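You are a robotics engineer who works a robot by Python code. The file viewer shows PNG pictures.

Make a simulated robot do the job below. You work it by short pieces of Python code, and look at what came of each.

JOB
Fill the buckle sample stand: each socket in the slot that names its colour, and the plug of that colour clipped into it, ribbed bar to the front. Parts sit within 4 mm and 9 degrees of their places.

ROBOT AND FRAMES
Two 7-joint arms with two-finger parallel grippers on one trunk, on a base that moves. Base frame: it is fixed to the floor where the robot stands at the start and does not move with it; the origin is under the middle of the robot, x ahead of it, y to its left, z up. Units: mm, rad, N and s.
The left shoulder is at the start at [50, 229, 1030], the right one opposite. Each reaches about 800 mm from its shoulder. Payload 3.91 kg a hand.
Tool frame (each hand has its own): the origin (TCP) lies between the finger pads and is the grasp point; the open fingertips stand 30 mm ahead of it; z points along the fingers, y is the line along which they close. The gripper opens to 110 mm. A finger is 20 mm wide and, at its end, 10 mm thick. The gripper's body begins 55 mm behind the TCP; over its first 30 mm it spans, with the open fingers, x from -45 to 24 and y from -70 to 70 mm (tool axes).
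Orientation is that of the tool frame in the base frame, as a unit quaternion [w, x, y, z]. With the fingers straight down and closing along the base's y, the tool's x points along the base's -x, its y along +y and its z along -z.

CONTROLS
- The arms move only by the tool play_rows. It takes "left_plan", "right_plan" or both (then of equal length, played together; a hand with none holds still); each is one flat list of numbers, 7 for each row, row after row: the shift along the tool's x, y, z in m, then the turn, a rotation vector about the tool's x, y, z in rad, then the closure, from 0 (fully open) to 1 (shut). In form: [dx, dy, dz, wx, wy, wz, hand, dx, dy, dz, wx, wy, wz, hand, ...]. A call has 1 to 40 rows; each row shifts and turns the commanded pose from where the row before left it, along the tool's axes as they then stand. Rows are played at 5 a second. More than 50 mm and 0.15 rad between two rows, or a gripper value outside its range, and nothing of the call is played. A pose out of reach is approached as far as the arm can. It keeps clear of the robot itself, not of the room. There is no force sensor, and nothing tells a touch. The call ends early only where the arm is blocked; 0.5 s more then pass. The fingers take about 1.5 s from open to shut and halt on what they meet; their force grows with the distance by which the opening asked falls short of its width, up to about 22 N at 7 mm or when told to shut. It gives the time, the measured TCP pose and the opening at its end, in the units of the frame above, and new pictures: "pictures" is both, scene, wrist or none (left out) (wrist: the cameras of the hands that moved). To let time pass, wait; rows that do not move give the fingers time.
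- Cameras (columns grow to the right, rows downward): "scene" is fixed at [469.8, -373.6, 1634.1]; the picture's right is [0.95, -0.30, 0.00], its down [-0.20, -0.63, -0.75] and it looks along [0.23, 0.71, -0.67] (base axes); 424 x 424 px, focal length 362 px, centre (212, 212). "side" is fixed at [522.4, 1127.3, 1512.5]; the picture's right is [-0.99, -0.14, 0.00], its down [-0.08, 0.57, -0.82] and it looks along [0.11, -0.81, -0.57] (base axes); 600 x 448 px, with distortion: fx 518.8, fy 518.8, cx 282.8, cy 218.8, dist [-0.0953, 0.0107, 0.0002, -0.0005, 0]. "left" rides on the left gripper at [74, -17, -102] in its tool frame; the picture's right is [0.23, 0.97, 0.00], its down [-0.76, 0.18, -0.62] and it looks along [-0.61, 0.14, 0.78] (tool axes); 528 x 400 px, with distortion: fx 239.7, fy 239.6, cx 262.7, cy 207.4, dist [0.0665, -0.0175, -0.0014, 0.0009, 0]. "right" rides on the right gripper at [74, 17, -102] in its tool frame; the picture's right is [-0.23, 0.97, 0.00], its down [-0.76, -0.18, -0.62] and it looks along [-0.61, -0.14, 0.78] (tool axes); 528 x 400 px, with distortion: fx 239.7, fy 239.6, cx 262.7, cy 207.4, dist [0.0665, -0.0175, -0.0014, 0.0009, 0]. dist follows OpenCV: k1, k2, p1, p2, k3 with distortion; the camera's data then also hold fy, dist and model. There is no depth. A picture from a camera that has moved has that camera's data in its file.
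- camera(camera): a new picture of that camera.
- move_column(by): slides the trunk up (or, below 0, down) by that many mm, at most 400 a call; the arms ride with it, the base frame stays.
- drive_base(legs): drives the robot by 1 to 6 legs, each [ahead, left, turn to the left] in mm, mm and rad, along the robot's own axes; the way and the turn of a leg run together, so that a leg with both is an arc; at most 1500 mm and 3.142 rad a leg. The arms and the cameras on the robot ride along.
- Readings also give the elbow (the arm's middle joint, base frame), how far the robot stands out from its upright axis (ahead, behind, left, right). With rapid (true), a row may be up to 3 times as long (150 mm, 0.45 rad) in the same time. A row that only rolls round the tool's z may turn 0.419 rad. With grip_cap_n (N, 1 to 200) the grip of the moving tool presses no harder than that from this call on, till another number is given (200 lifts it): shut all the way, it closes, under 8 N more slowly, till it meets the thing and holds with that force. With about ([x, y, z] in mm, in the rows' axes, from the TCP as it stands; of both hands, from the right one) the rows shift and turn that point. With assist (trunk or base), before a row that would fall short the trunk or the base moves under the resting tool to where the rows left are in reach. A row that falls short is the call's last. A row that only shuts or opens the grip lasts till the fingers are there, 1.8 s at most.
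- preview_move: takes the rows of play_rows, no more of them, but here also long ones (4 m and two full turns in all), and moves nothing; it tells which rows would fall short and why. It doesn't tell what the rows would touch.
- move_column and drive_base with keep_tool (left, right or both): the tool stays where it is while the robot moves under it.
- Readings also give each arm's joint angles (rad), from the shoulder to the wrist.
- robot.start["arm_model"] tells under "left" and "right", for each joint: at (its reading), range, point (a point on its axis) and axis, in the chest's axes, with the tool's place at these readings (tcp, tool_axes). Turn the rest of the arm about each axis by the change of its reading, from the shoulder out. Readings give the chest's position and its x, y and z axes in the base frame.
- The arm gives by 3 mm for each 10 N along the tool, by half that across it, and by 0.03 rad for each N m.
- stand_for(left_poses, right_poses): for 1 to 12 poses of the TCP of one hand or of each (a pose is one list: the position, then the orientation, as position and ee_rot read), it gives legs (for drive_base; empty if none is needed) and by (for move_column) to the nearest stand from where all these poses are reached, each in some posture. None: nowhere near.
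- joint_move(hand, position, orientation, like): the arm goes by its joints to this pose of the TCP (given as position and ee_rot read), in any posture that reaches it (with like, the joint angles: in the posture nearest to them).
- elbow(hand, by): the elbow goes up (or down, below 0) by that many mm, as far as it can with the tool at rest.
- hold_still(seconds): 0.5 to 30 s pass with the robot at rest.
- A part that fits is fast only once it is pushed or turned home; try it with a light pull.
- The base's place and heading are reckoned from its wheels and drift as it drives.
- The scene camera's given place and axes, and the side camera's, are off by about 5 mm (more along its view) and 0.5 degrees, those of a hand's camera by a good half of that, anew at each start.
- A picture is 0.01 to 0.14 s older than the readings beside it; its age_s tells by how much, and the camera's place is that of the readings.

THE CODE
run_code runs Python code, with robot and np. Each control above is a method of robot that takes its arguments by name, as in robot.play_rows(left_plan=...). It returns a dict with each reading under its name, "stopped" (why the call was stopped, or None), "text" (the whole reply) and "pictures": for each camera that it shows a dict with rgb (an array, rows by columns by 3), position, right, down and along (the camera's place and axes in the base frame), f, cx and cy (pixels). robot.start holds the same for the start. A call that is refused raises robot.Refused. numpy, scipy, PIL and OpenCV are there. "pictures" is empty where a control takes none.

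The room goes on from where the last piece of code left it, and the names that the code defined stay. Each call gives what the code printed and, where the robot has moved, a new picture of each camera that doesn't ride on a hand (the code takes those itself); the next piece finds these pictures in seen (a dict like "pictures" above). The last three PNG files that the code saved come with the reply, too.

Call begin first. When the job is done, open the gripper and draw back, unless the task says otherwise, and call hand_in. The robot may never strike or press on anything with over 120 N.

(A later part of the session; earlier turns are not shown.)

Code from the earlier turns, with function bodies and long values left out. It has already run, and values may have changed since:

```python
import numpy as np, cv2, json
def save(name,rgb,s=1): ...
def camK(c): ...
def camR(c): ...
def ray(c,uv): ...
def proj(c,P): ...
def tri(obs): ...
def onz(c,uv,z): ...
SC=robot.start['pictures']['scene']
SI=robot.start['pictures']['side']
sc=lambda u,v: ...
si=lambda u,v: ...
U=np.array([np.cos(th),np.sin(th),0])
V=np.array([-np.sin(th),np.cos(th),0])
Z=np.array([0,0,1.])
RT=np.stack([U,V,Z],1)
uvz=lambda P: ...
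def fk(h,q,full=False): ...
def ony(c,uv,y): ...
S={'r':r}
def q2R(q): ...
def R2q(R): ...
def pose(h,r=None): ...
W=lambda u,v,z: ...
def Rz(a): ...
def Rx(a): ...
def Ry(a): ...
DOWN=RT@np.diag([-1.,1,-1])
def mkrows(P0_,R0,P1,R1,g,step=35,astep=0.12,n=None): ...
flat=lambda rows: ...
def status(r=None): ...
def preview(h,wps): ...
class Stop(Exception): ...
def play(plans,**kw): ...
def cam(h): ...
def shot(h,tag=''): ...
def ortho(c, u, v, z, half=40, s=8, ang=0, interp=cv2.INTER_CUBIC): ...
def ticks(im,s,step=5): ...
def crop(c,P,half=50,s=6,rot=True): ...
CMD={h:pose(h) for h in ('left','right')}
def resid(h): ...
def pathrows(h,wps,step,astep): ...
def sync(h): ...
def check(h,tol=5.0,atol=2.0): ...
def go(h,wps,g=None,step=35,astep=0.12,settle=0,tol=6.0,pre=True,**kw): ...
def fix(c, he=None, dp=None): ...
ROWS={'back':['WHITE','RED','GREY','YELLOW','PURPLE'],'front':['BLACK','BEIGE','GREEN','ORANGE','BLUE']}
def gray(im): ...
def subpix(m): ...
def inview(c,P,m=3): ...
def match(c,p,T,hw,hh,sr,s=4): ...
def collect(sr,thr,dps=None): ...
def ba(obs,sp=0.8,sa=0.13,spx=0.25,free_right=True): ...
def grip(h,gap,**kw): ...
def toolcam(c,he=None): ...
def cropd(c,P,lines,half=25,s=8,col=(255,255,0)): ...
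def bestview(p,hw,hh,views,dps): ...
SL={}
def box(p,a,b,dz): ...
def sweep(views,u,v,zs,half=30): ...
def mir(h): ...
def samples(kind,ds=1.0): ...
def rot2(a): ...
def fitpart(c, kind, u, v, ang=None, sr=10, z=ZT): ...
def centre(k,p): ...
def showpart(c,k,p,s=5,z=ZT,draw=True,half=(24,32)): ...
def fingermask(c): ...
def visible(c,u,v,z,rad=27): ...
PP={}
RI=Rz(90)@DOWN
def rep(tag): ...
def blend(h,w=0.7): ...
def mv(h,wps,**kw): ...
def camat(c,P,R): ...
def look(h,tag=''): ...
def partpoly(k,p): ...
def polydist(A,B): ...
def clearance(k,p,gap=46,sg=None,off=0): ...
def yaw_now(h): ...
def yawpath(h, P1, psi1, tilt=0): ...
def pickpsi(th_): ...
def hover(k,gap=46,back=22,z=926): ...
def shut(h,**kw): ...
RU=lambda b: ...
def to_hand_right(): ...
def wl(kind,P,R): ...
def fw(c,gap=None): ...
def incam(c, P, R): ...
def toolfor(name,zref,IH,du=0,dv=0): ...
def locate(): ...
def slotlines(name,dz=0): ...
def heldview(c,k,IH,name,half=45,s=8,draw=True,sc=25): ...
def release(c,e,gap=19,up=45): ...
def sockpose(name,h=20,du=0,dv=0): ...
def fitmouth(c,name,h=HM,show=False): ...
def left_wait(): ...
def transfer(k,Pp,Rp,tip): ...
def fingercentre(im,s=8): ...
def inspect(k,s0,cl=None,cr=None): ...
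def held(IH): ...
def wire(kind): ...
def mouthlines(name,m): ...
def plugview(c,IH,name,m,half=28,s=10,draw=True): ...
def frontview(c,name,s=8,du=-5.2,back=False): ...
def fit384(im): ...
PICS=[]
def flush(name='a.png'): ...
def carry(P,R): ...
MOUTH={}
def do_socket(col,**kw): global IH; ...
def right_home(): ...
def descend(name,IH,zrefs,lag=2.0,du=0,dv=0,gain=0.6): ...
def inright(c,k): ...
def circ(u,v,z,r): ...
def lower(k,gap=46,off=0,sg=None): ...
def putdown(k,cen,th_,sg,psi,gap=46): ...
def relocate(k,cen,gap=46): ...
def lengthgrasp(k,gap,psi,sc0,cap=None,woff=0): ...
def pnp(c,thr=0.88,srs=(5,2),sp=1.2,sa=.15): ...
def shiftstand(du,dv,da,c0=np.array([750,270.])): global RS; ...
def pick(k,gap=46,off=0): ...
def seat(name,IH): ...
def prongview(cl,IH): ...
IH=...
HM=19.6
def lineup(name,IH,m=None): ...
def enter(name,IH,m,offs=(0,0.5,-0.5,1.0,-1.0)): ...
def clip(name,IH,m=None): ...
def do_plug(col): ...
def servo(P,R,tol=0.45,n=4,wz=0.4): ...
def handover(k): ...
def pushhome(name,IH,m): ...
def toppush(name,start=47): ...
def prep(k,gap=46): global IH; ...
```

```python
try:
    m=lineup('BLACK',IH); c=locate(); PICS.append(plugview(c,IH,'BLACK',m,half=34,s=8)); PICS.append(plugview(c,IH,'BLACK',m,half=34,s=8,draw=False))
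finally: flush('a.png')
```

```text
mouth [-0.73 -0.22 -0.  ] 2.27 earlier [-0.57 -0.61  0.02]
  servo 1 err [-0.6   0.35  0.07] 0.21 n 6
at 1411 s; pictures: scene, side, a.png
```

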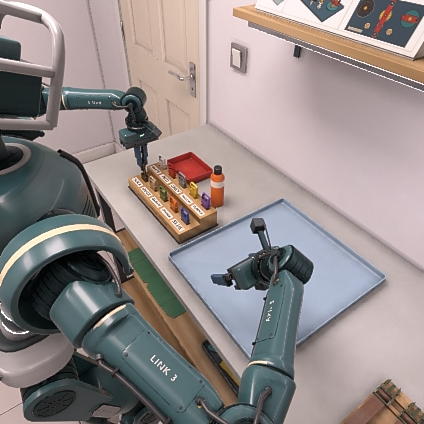

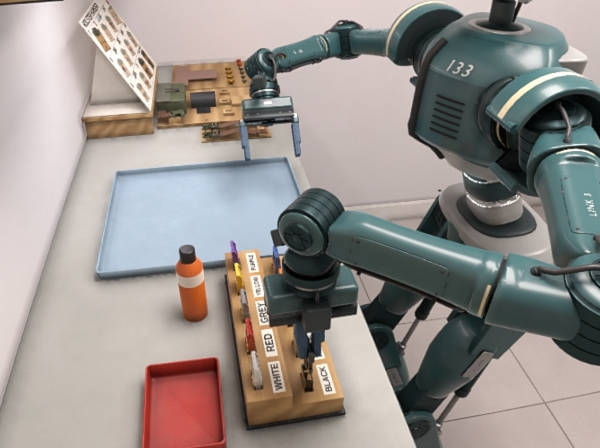

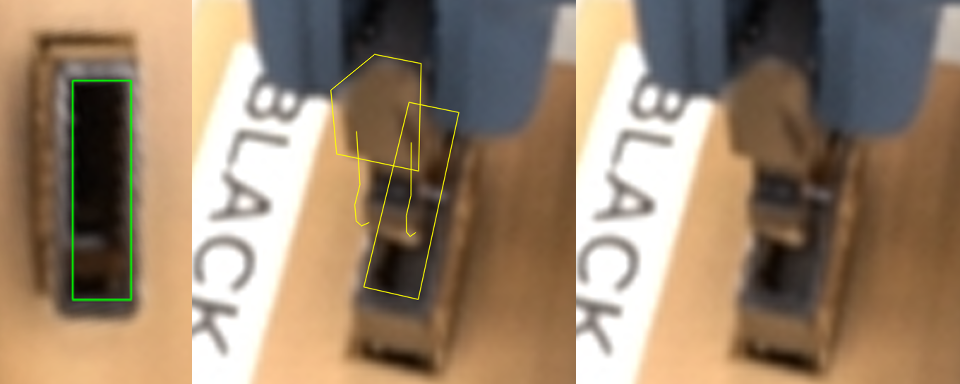

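```python
try:
    o=enter('BLACK',IH,m+[-0.2,0,0]); pushhome('BLACK',IH,m)
finally: flush('a.png')
```

```text
servo 5 err [-0.16 -0.14  0.13] 0.31 n 6
   49:(-0.1 -0.0 0.5) 47:(-0.7 0.4 0.5) 45:(-0.7 0.4 1.0) 43:(-0.0 -0.1 0.7) n 6
   39:(-0.3 -0.1 2.8) 34:(0.2 0.1 2.0) 29:(0.4 0.1 1.5) 26:(-0.3 0.2 1.2) 23:(0.4 -0.1 1.1) n 6
BLACK shoulder height 24.3
  servo 1 err [ 0.61  0.41 -0.01] 0.32 n 7
   30:(-0.1 -0.3 -0.4) 26:(-1.1 0.0 -0.5) 23:(0.4 0.5 0.3) 20:(-0.2 -0.2 1.5) 18:(0.1 0.2 1.1) 17:(0.5 0.2 2.4) 16:(1.3 0.1 3.7) 14:(1.1 -0.0 5.2) 13:(1.2 -0.2 6.2) n 7
BLACK shoulder height by top 19.0
at 1432 s; pictures: scene, side, a.png
```

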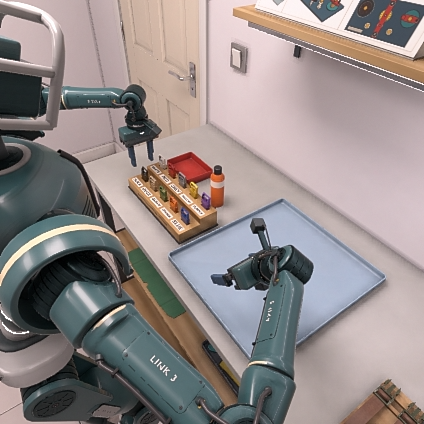

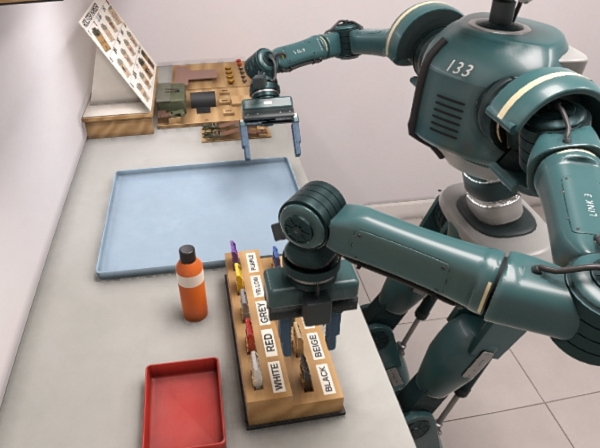

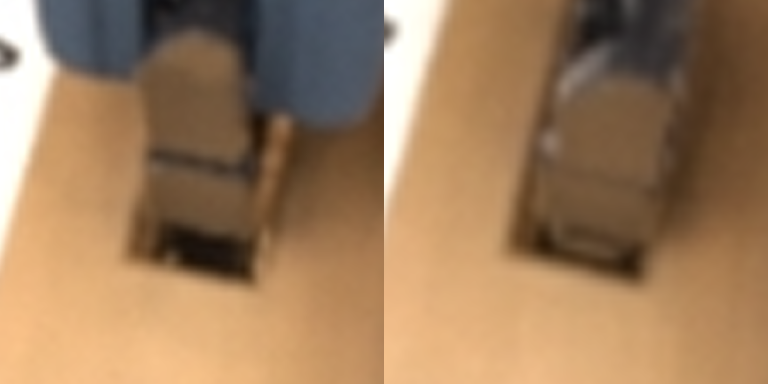

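```python
mv('right',[(W(700,-180,1030),Rz(-90)@DOWN)],tol=8)
SIDE={}
def sideview(c,name,sg):
    p=SL[name]; Rf=np.stack([Z,-sg*U*-1,sg*V],1)
    if np.linalg.det(Rf)<0: Rf[:,1]*=-1
    return ortho(incam(c,W(p[0],p[1]+sg*16,p[2]+18),Rf),0,0,0,(11,27),7)
grip('left',44)
for psi,sg in ((90,-1),(270,1)):
    for row in ('front','back'):
        names=ROWS[row] if row=='front' else ROWS[row][::-1]
        p=SL[names[0]]; P=CMD['left'][0]
        mv('left',[(np.r_[P[:2],1035],CMD['left'][1])],tol=8); mv('left',yawpath('left',W(p[0],p[1]+sg*45,1035),psi),tol=8)
        for name in names:
            p=SL[name]; mv('left',[(W(p[0],p[1]+sg*45,p[2]+82),Rz(psi)@DOWN)],settle=1,tol=8)
            c=pnp(shot('left')) or look('left'); SIDE[name,sg]=c
P=CMD['left'][0]; mv('left',[(np.r_[P[:2],1050],CMD['left'][1])],tol=8)
order=ROWS['back']+ROWS['front']
for sg,n in ((-1,'a.png'),(1,'b.png')):
    ims=[cropd(SIDE[k,sg],W(SL[k][0],SL[k][1]+sg*16,SL[k][2]+14),[],17,9)[::-1,::-1] for k in order]
    save(n,np.vstack([np.hstack(ims[:5]),np.hstack(ims[5:])]))
```

```text
at 1465 s; pictures: scene, side, a.png, b.png
```

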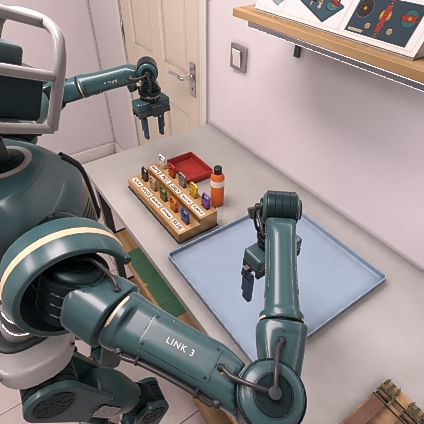

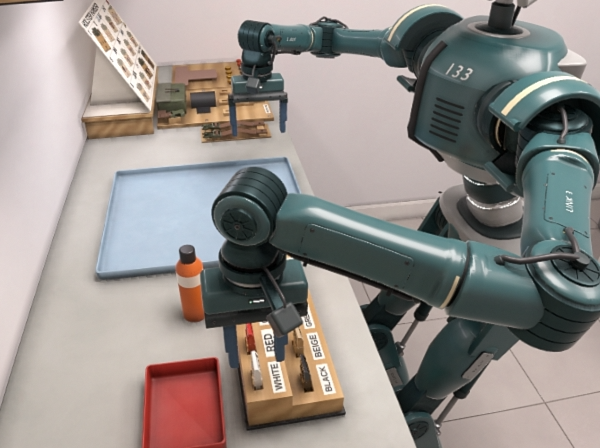

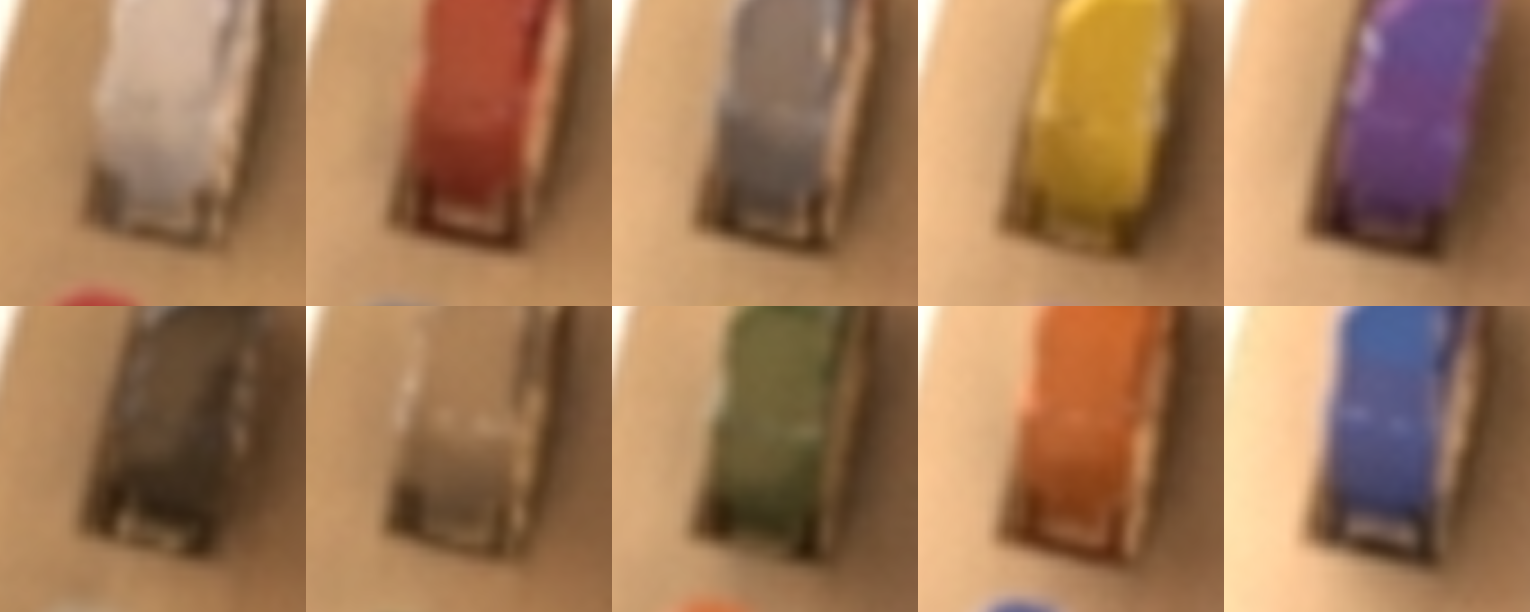

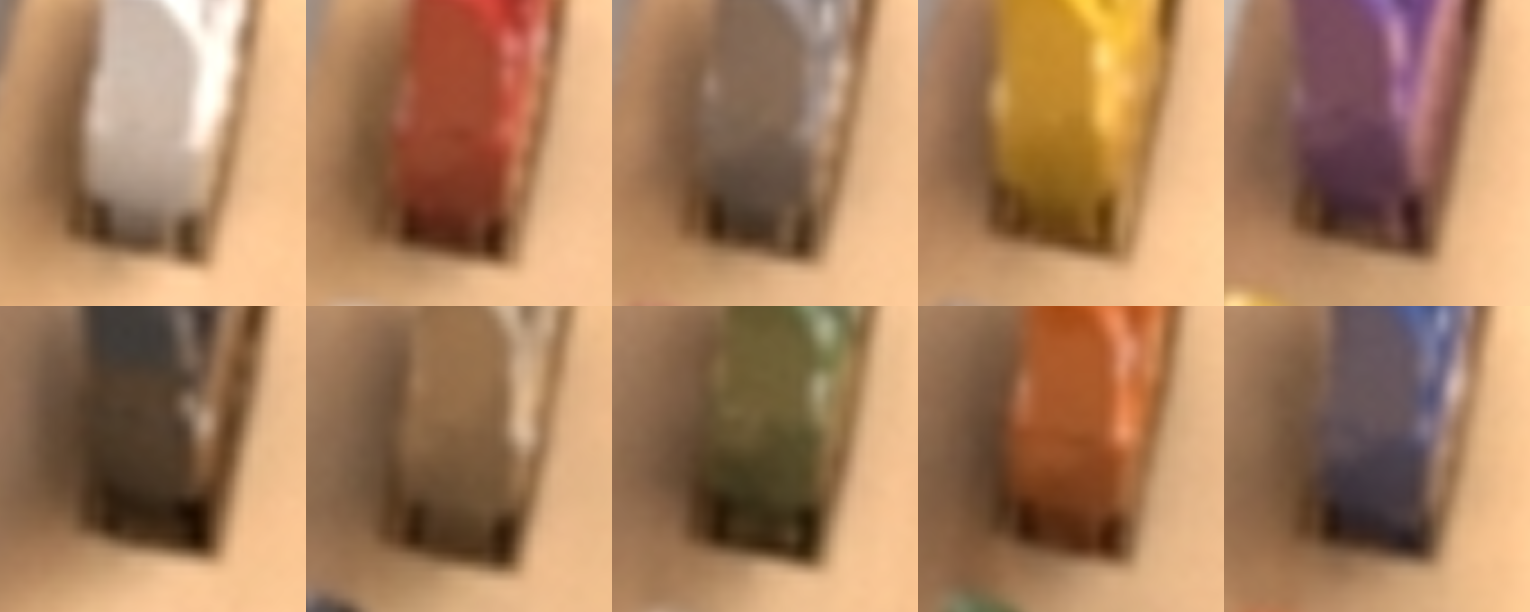

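```python
def sideimg(c,name,sg,s=7):
    p=SL[name]; a=(np.arange(26*s)+.5)/s-13; b=46-(np.arange(50*s)+.5)/s; A,B_=np.meshgrid(a,b)
    P=np.stack([p[0]+A,np.full_like(A,p[1]+sg*16),p[2]+B_],-1).reshape(-1,3)@RT.T
    uv=proj(c,P).reshape(A.shape+(2,)).astype(np.float32); im=cv2.remap(c['rgb'],uv[...,0],uv[...,1],cv2.INTER_CUBIC)
    for x,z0,z1 in((-5.2,7,19.6),(5.2,7,19.6),(-4.45,19.6,33.6),(4.45,19.6,41)):
        cv2.line(im,(int((13+x)*s),int((46-z0)*s)),(int((13+x)*s),int((46-z1)*s)),(0,255,0),1)
    cv2.putText(im,name,(3,14),0,0.5,(0,0,0),1,cv2.LINE_AA); return im
save('a.png',np.vstack([np.hstack([sideimg(SIDE[k,sg],k,sg,6) for k in order]) for sg in(-1,1)]))
```

```text
at 1465 s; pictures: a.png
```

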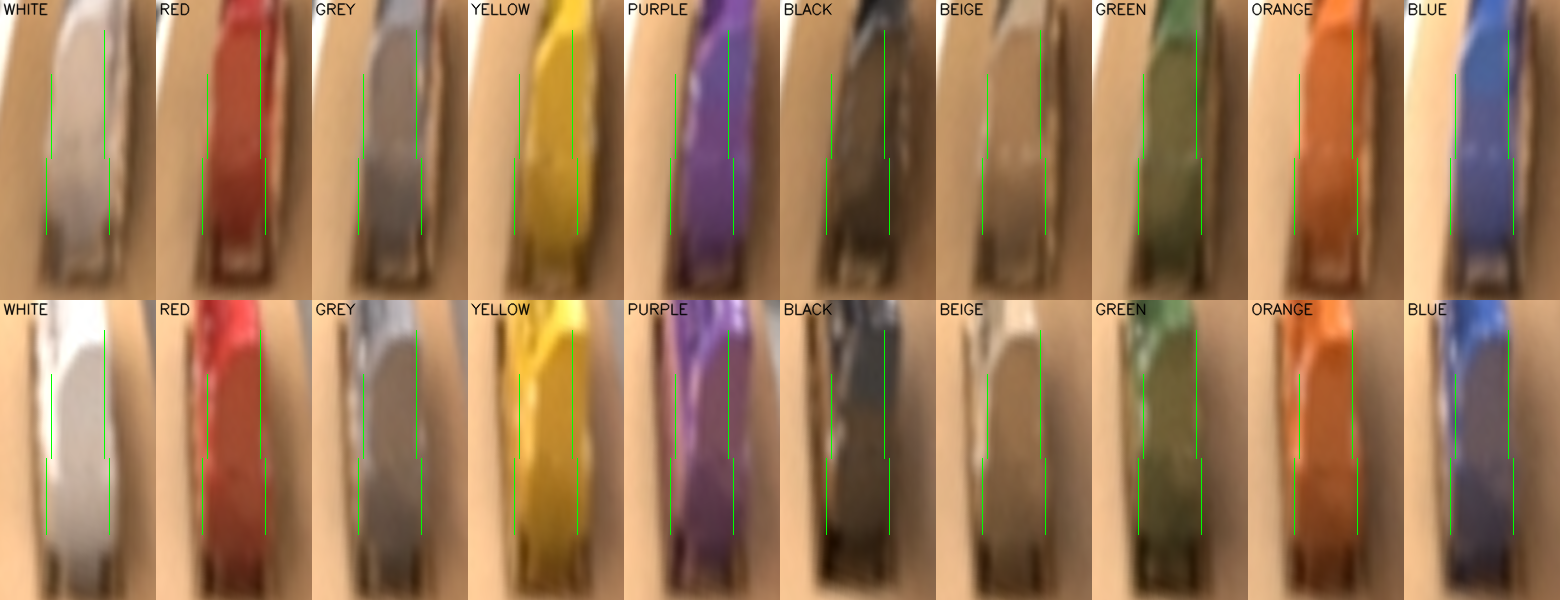

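```python
def straighten(name):
    p=SL[name]; I0=dict(s=26.5,w=0,a=0,n=0,t=0); m=MOUTH[name]
    P,R=toolfor(name,p[2]+HM+38,I0,0.8,m[1])
    mv('left',[(np.r_[CMD['left'][0][:2],1035],CMD['left'][1])],tol=8); mv('left',yawpath('left',np.r_[P[:2],1035],90),g=1-23/110,tol=8)
    mv('left',[(P,R)],settle=2,tol=8); servo(P,R,tol=0.8,n=3)
    P,R=toolfor(name,p[2]+HM,I0,0.3,m[1]); go('left',[(P,R)],step=8,settle=1); servo(P,R,tol=0.5,n=4)
    g=shut('left',grip_cap_n=8)
    P,R=toolfor(name,p[2]+HM-0.6,I0,-0.3,m[1]); go('left',[(P,R)],settle=1); c=locate(); print(name,'gap',g,uvz(c['P']-P))
    grip('left',23); go('left',[(P+Z*36,R)],step=8,tol=10); grip('left',44,grip_cap_n=200)
    sync('left'); mv('left',[(W(p[0],p[1]-45,p[2]+84),RI)],settle=2,tol=8); c=pnp(shot('left')) or look('left'); SIDE[name,-1]=c; PICS.append(sideimg(c,name,-1)); PICS.append(cropd(c,W(p[0],p[1]-16,p[2]+14),[],17,9)[::-1,::-1])
try:
    for n_ in ('BLACK','YELLOW','PURPLE'): straighten(n_)
finally: flush()
```

```text
servo 1 err [ 0.1   0.31 -0.28] 0.2 n 6
  servo 2 err [-0.05  0.33  0.79] 0.52 n 4
BLACK gap 10.5 [0.41 0.34 1.32]
  servo 0 err [ 0.45 -0.06 -0.06] 0.23 n 9
Traceback (most recent call last):
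  File "code77", line 13, in <module>
    for n_ in ('BLACK','YELLOW','PURPLE'): straighten(n_)
                                           ~~~~~~~~~~^^^^
  File "code77", line 7, in straighten
    P,R=toolfor(name,p[2]+HM,I0,0.3,m[1]); go('left',[(P,R)],step=8,settle=1); servo(P,R,tol=0.5,n=4)
                                                                               ~~~~~^^^^^^^^^^^^^^^^^
  File "code60", line 4, in servo
    c=locate(); e=uvz(c['P']-P); w=Rot.from_matrix(c['R']@R.T).as_rotvec(); ea=np.degrees(np.linalg.norm(w))
  File "code26", line 26, in locate
    if c is None: raise Stop('no labels')
                  ^^^^^^^^^^^^^^^^^^^^^^^
Stop: no labels
at 1486 s; pictures: scene, side, a.png
```

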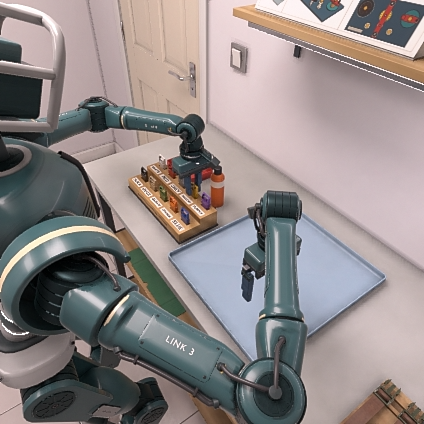

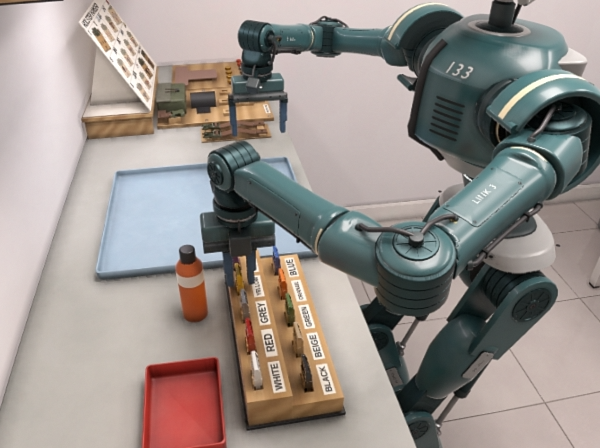

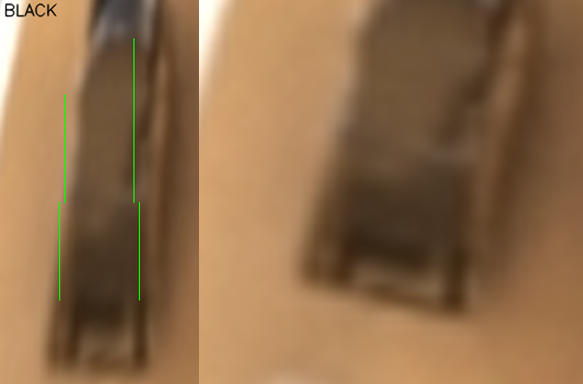

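```python
c=shot('left'); print(resid('left'),S['r']['left_finger_gap']); cc=pnp(c,thr=0.75); print(None if cc is None else (cc['n'],cc['dp'],uvz(cc['P']),cc['rms']),SL['YELLOW'])
save('a.png',c['rgb'][:260][::-1,::-1],2.5)
```

```text
(array([-3.05, -0.4 ,  0.18]), array([-0.12, -0.23,  0.12])) 22.7
(4, array([ 0.74,  0.72, -0.75, -0.04, -0.08,  0.13]), array([795.1 , 253.08, 965.9 ]), 0.03350336505043328) [795.13 252.55 920.72]
at 1486 s; pictures: a.png
```

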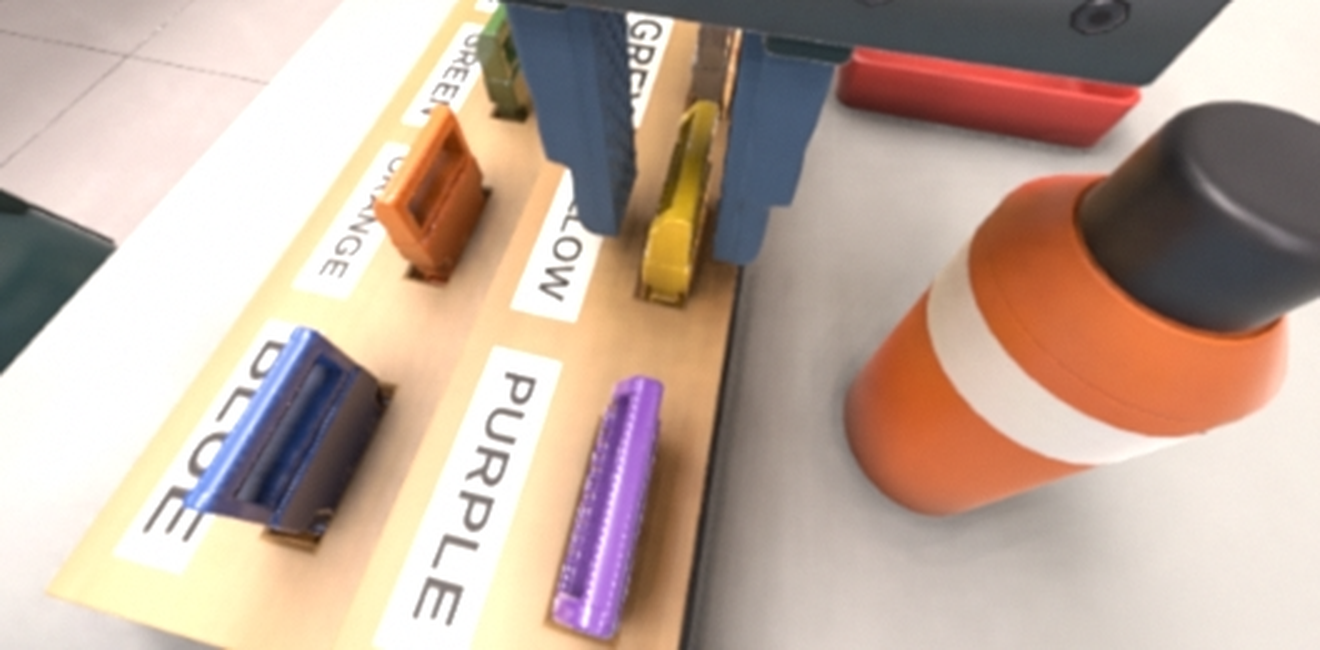

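```python
def locate():
    c=shot('left'); cc=pnp(c) or pnp(c,thr=0.75)
    if cc is None: raise Stop('no labels')
    return cc
def pinch(name):
    p=SL[name]; g=shut('left',grip_cap_n=8); print(name,'gap',g); S['r']=robot.hold_still(seconds=0.5)
    P,R=CMD['left']; grip('left',23); go('left',[(P+Z*36,R)],step=8,tol=10); grip('left',44,grip_cap_n=200)
    sync('left'); mv('left',[(W(p[0],p[1]-45,p[2]+84),RI)],settle=2,tol=8); c=pnp(shot('left'),thr=0.8) or look('left'); SIDE[name,-1]=c; PICS.append(sideimg(c,name,-1)); PICS.append(cropd(c,W(p[0],p[1]-16,p[2]+14),[],17,9)[::-1,::-1])
try:
    CMD['left']=(cc['P'],cc['R']); pinch('YELLOW')
    name='PURPLE'; p=SL[name]; I0=dict(s=26.5,w=0,a=0,n=0,t=0); m=MOUTH[name]
    P,R=toolfor(name,p[2]+HM+38,I0,0.3,m[1]); mv('left',[(P,R)],g=1-23/110,settle=3,tol=8); servo(P,R,tol=0.6,n=3)
    P,R=toolfor(name,p[2]+HM,I0,-0.2,m[1]); go('left',[(P,R)],step=8,settle=1)
    try: servo(P,R,tol=0.45,n=4)
    except Stop as e: print(e,resid('left'))
    pinch(name)
finally: flush()
```

```text
YELLOW gap 10.6
  servo 2 err [0.68 1.05 0.2 ] 0.21 n 3
  servo 3 err [-0.39  0.16  0.94] 0.21 n 2
PURPLE gap 10.6
at 1502 s; pictures: scene, side, a.png
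```

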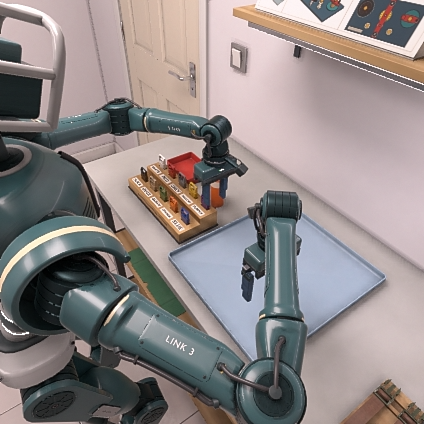

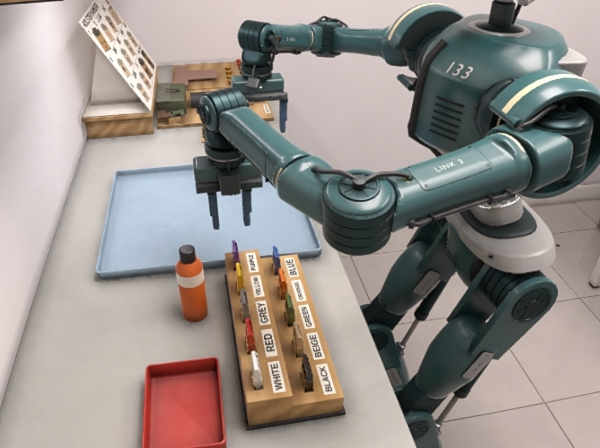

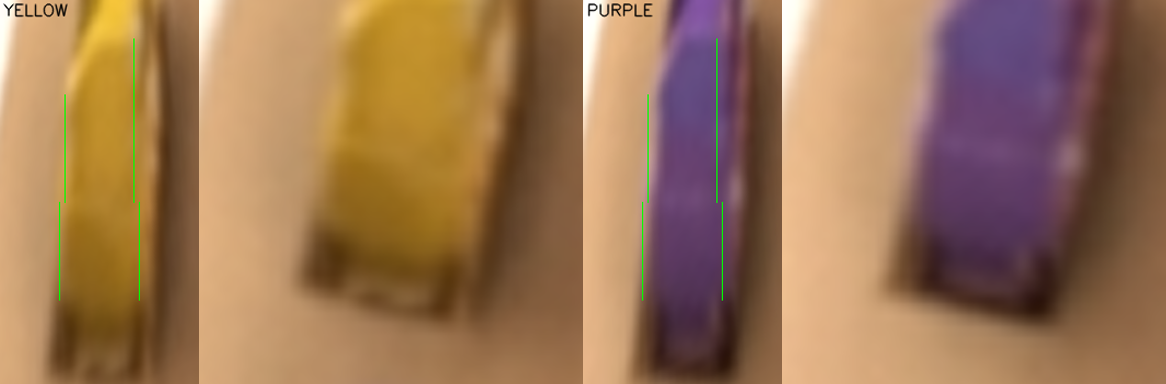

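```python
mv('left',[(W(760,150,1050),RI)],tol=8); mv('left',yawpath('left',W(700,220,1050),0),g=0.0,tol=8)
FR={}; Rf=DOWN@Ry(-25)
for row,dz in (('front',78),('back',82)):
    for name in (ROWS[row][::-1] if row=='front' else ROWS[row]):
        p=SL[name]; mv('left',[(W(p[0]-40,p[1]+12,p[2]+dz),Rf)],settle=1,tol=8); FR[name]=pnp(shot('left'),thr=0.8) or look('left')
    mv('left',[(CMD['left'][0]+Z*30,Rf)],tol=8)
ims=[frontview(FR[k],k,6,du=-4.5) for k in order]; save('a.png',np.vstack([np.hstack(ims[:5]),np.hstack(ims[5:])]))
mv('left',[(W(690,318,1075),DOWN@Ry(-15))],settle=2,tol=8); c=shot('left'); save('b.png',c['rgb'][:260][::-1,::-1],3)
mv('left',[(W(640,420,1150),DOWN)],tol=8); mv('right',[(W(640,-200,1130),Rz(-90)@DOWN)],g=0.0,tol=8); S['r']=robot.hold_still(seconds=2); status()
a=robot.camera(camera='side')['pictures']['side']['rgb']; b=robot.camera(camera='scene')['pictures']['scene']['rgb']
mix=lambda x,y:(0.5*x+0.5*y).astype(np.uint8)
save('c.png',np.hstack([mix(a,SI['rgb'])[148:448,80:380],mix(b,SC['rgb'])[110:410,100:400]]),2.5)
```

```text
left uvz [ 641.33  420.7  1152.4 ] x [-1.  0.  0.] z [-0. -0. -1.] gap 109.4 q [ 1.73  1.28 -1.24  2.14 -1.25  1.94 -2.2 ] elb [ 464.  635. 1226.]
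right uvz [ 638.62 -201.51 1129.7 ] x [-0.  1. -0.] z [-0. -0. -1.] gap 109.9 q [ 1.44  1.27 -0.98  2.15 -1.34  1.98 -0.67] elb [ 452. -405. 1201.]
t 1524.7 chest [ 302.8   116.83 1202.3 ] stopped None
at 1525 s; pictures: scene, side, a.png, b.png, c.png
```

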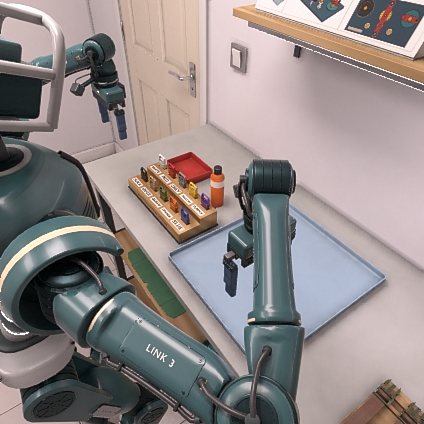

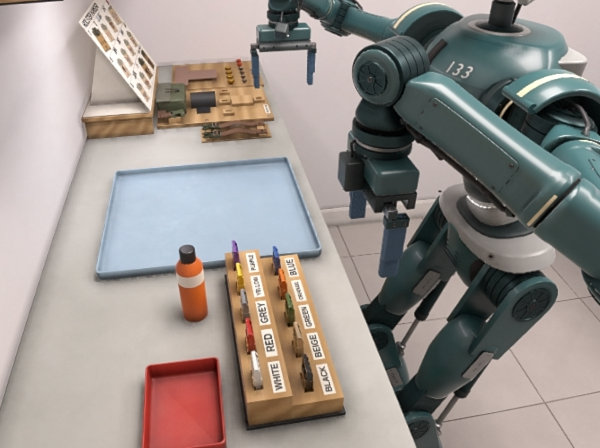

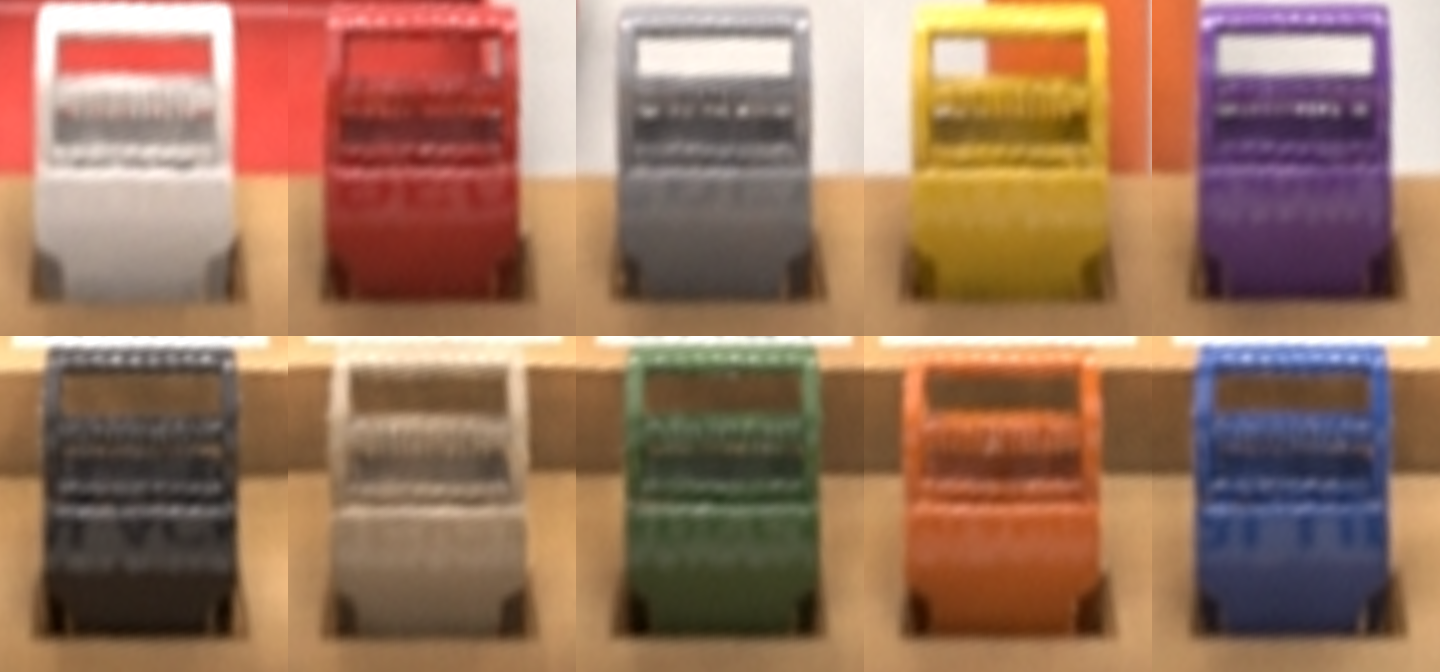

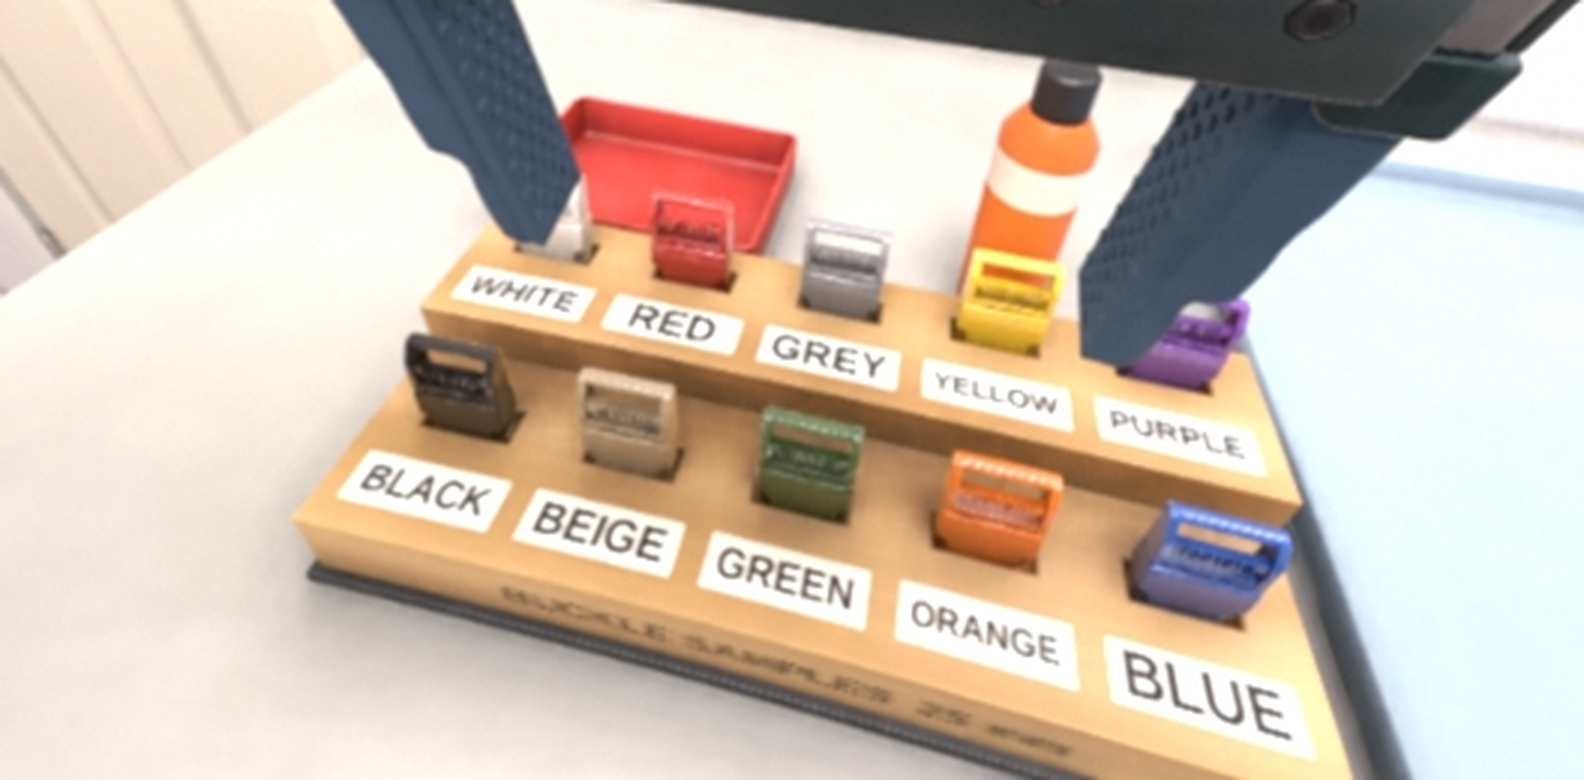

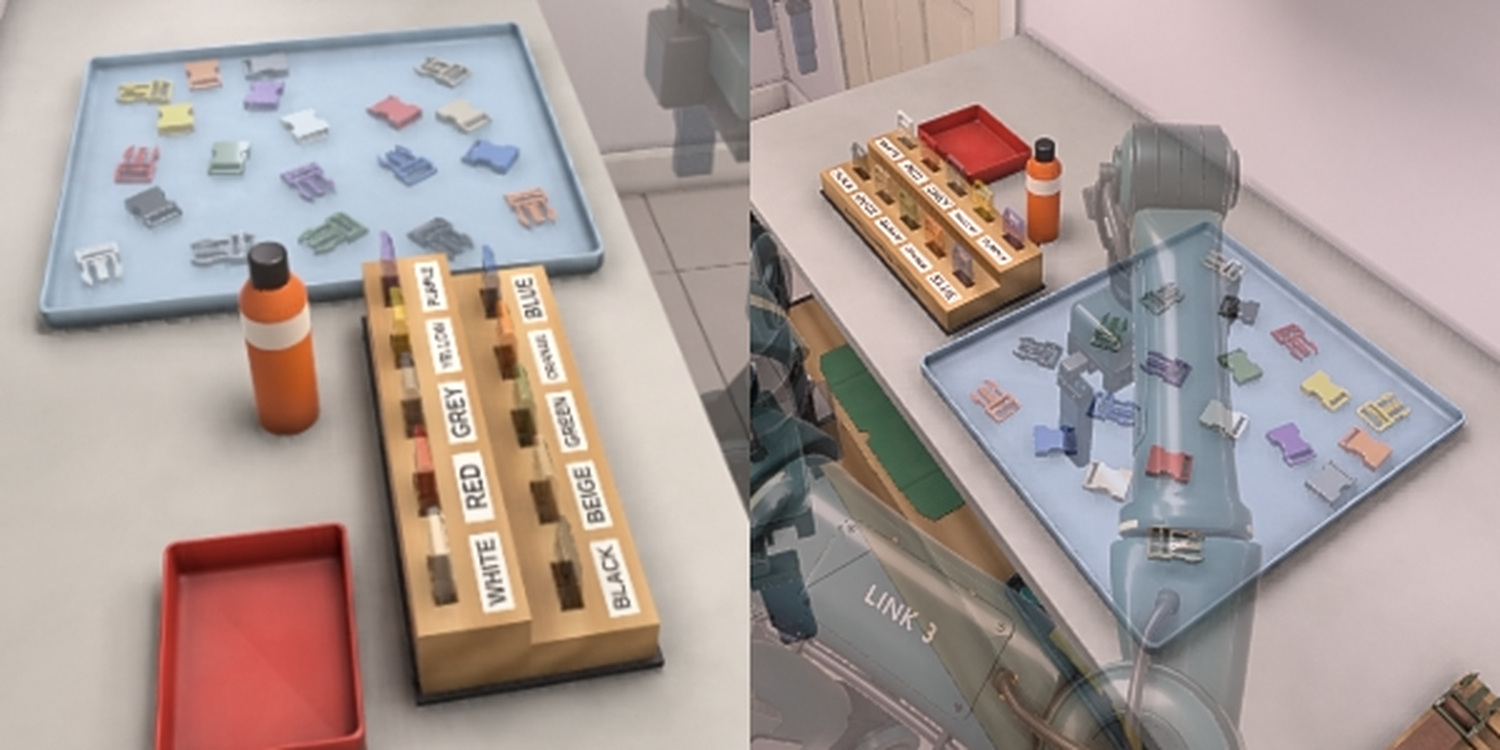

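Request:
hand_in()

```text
Handed in.
```

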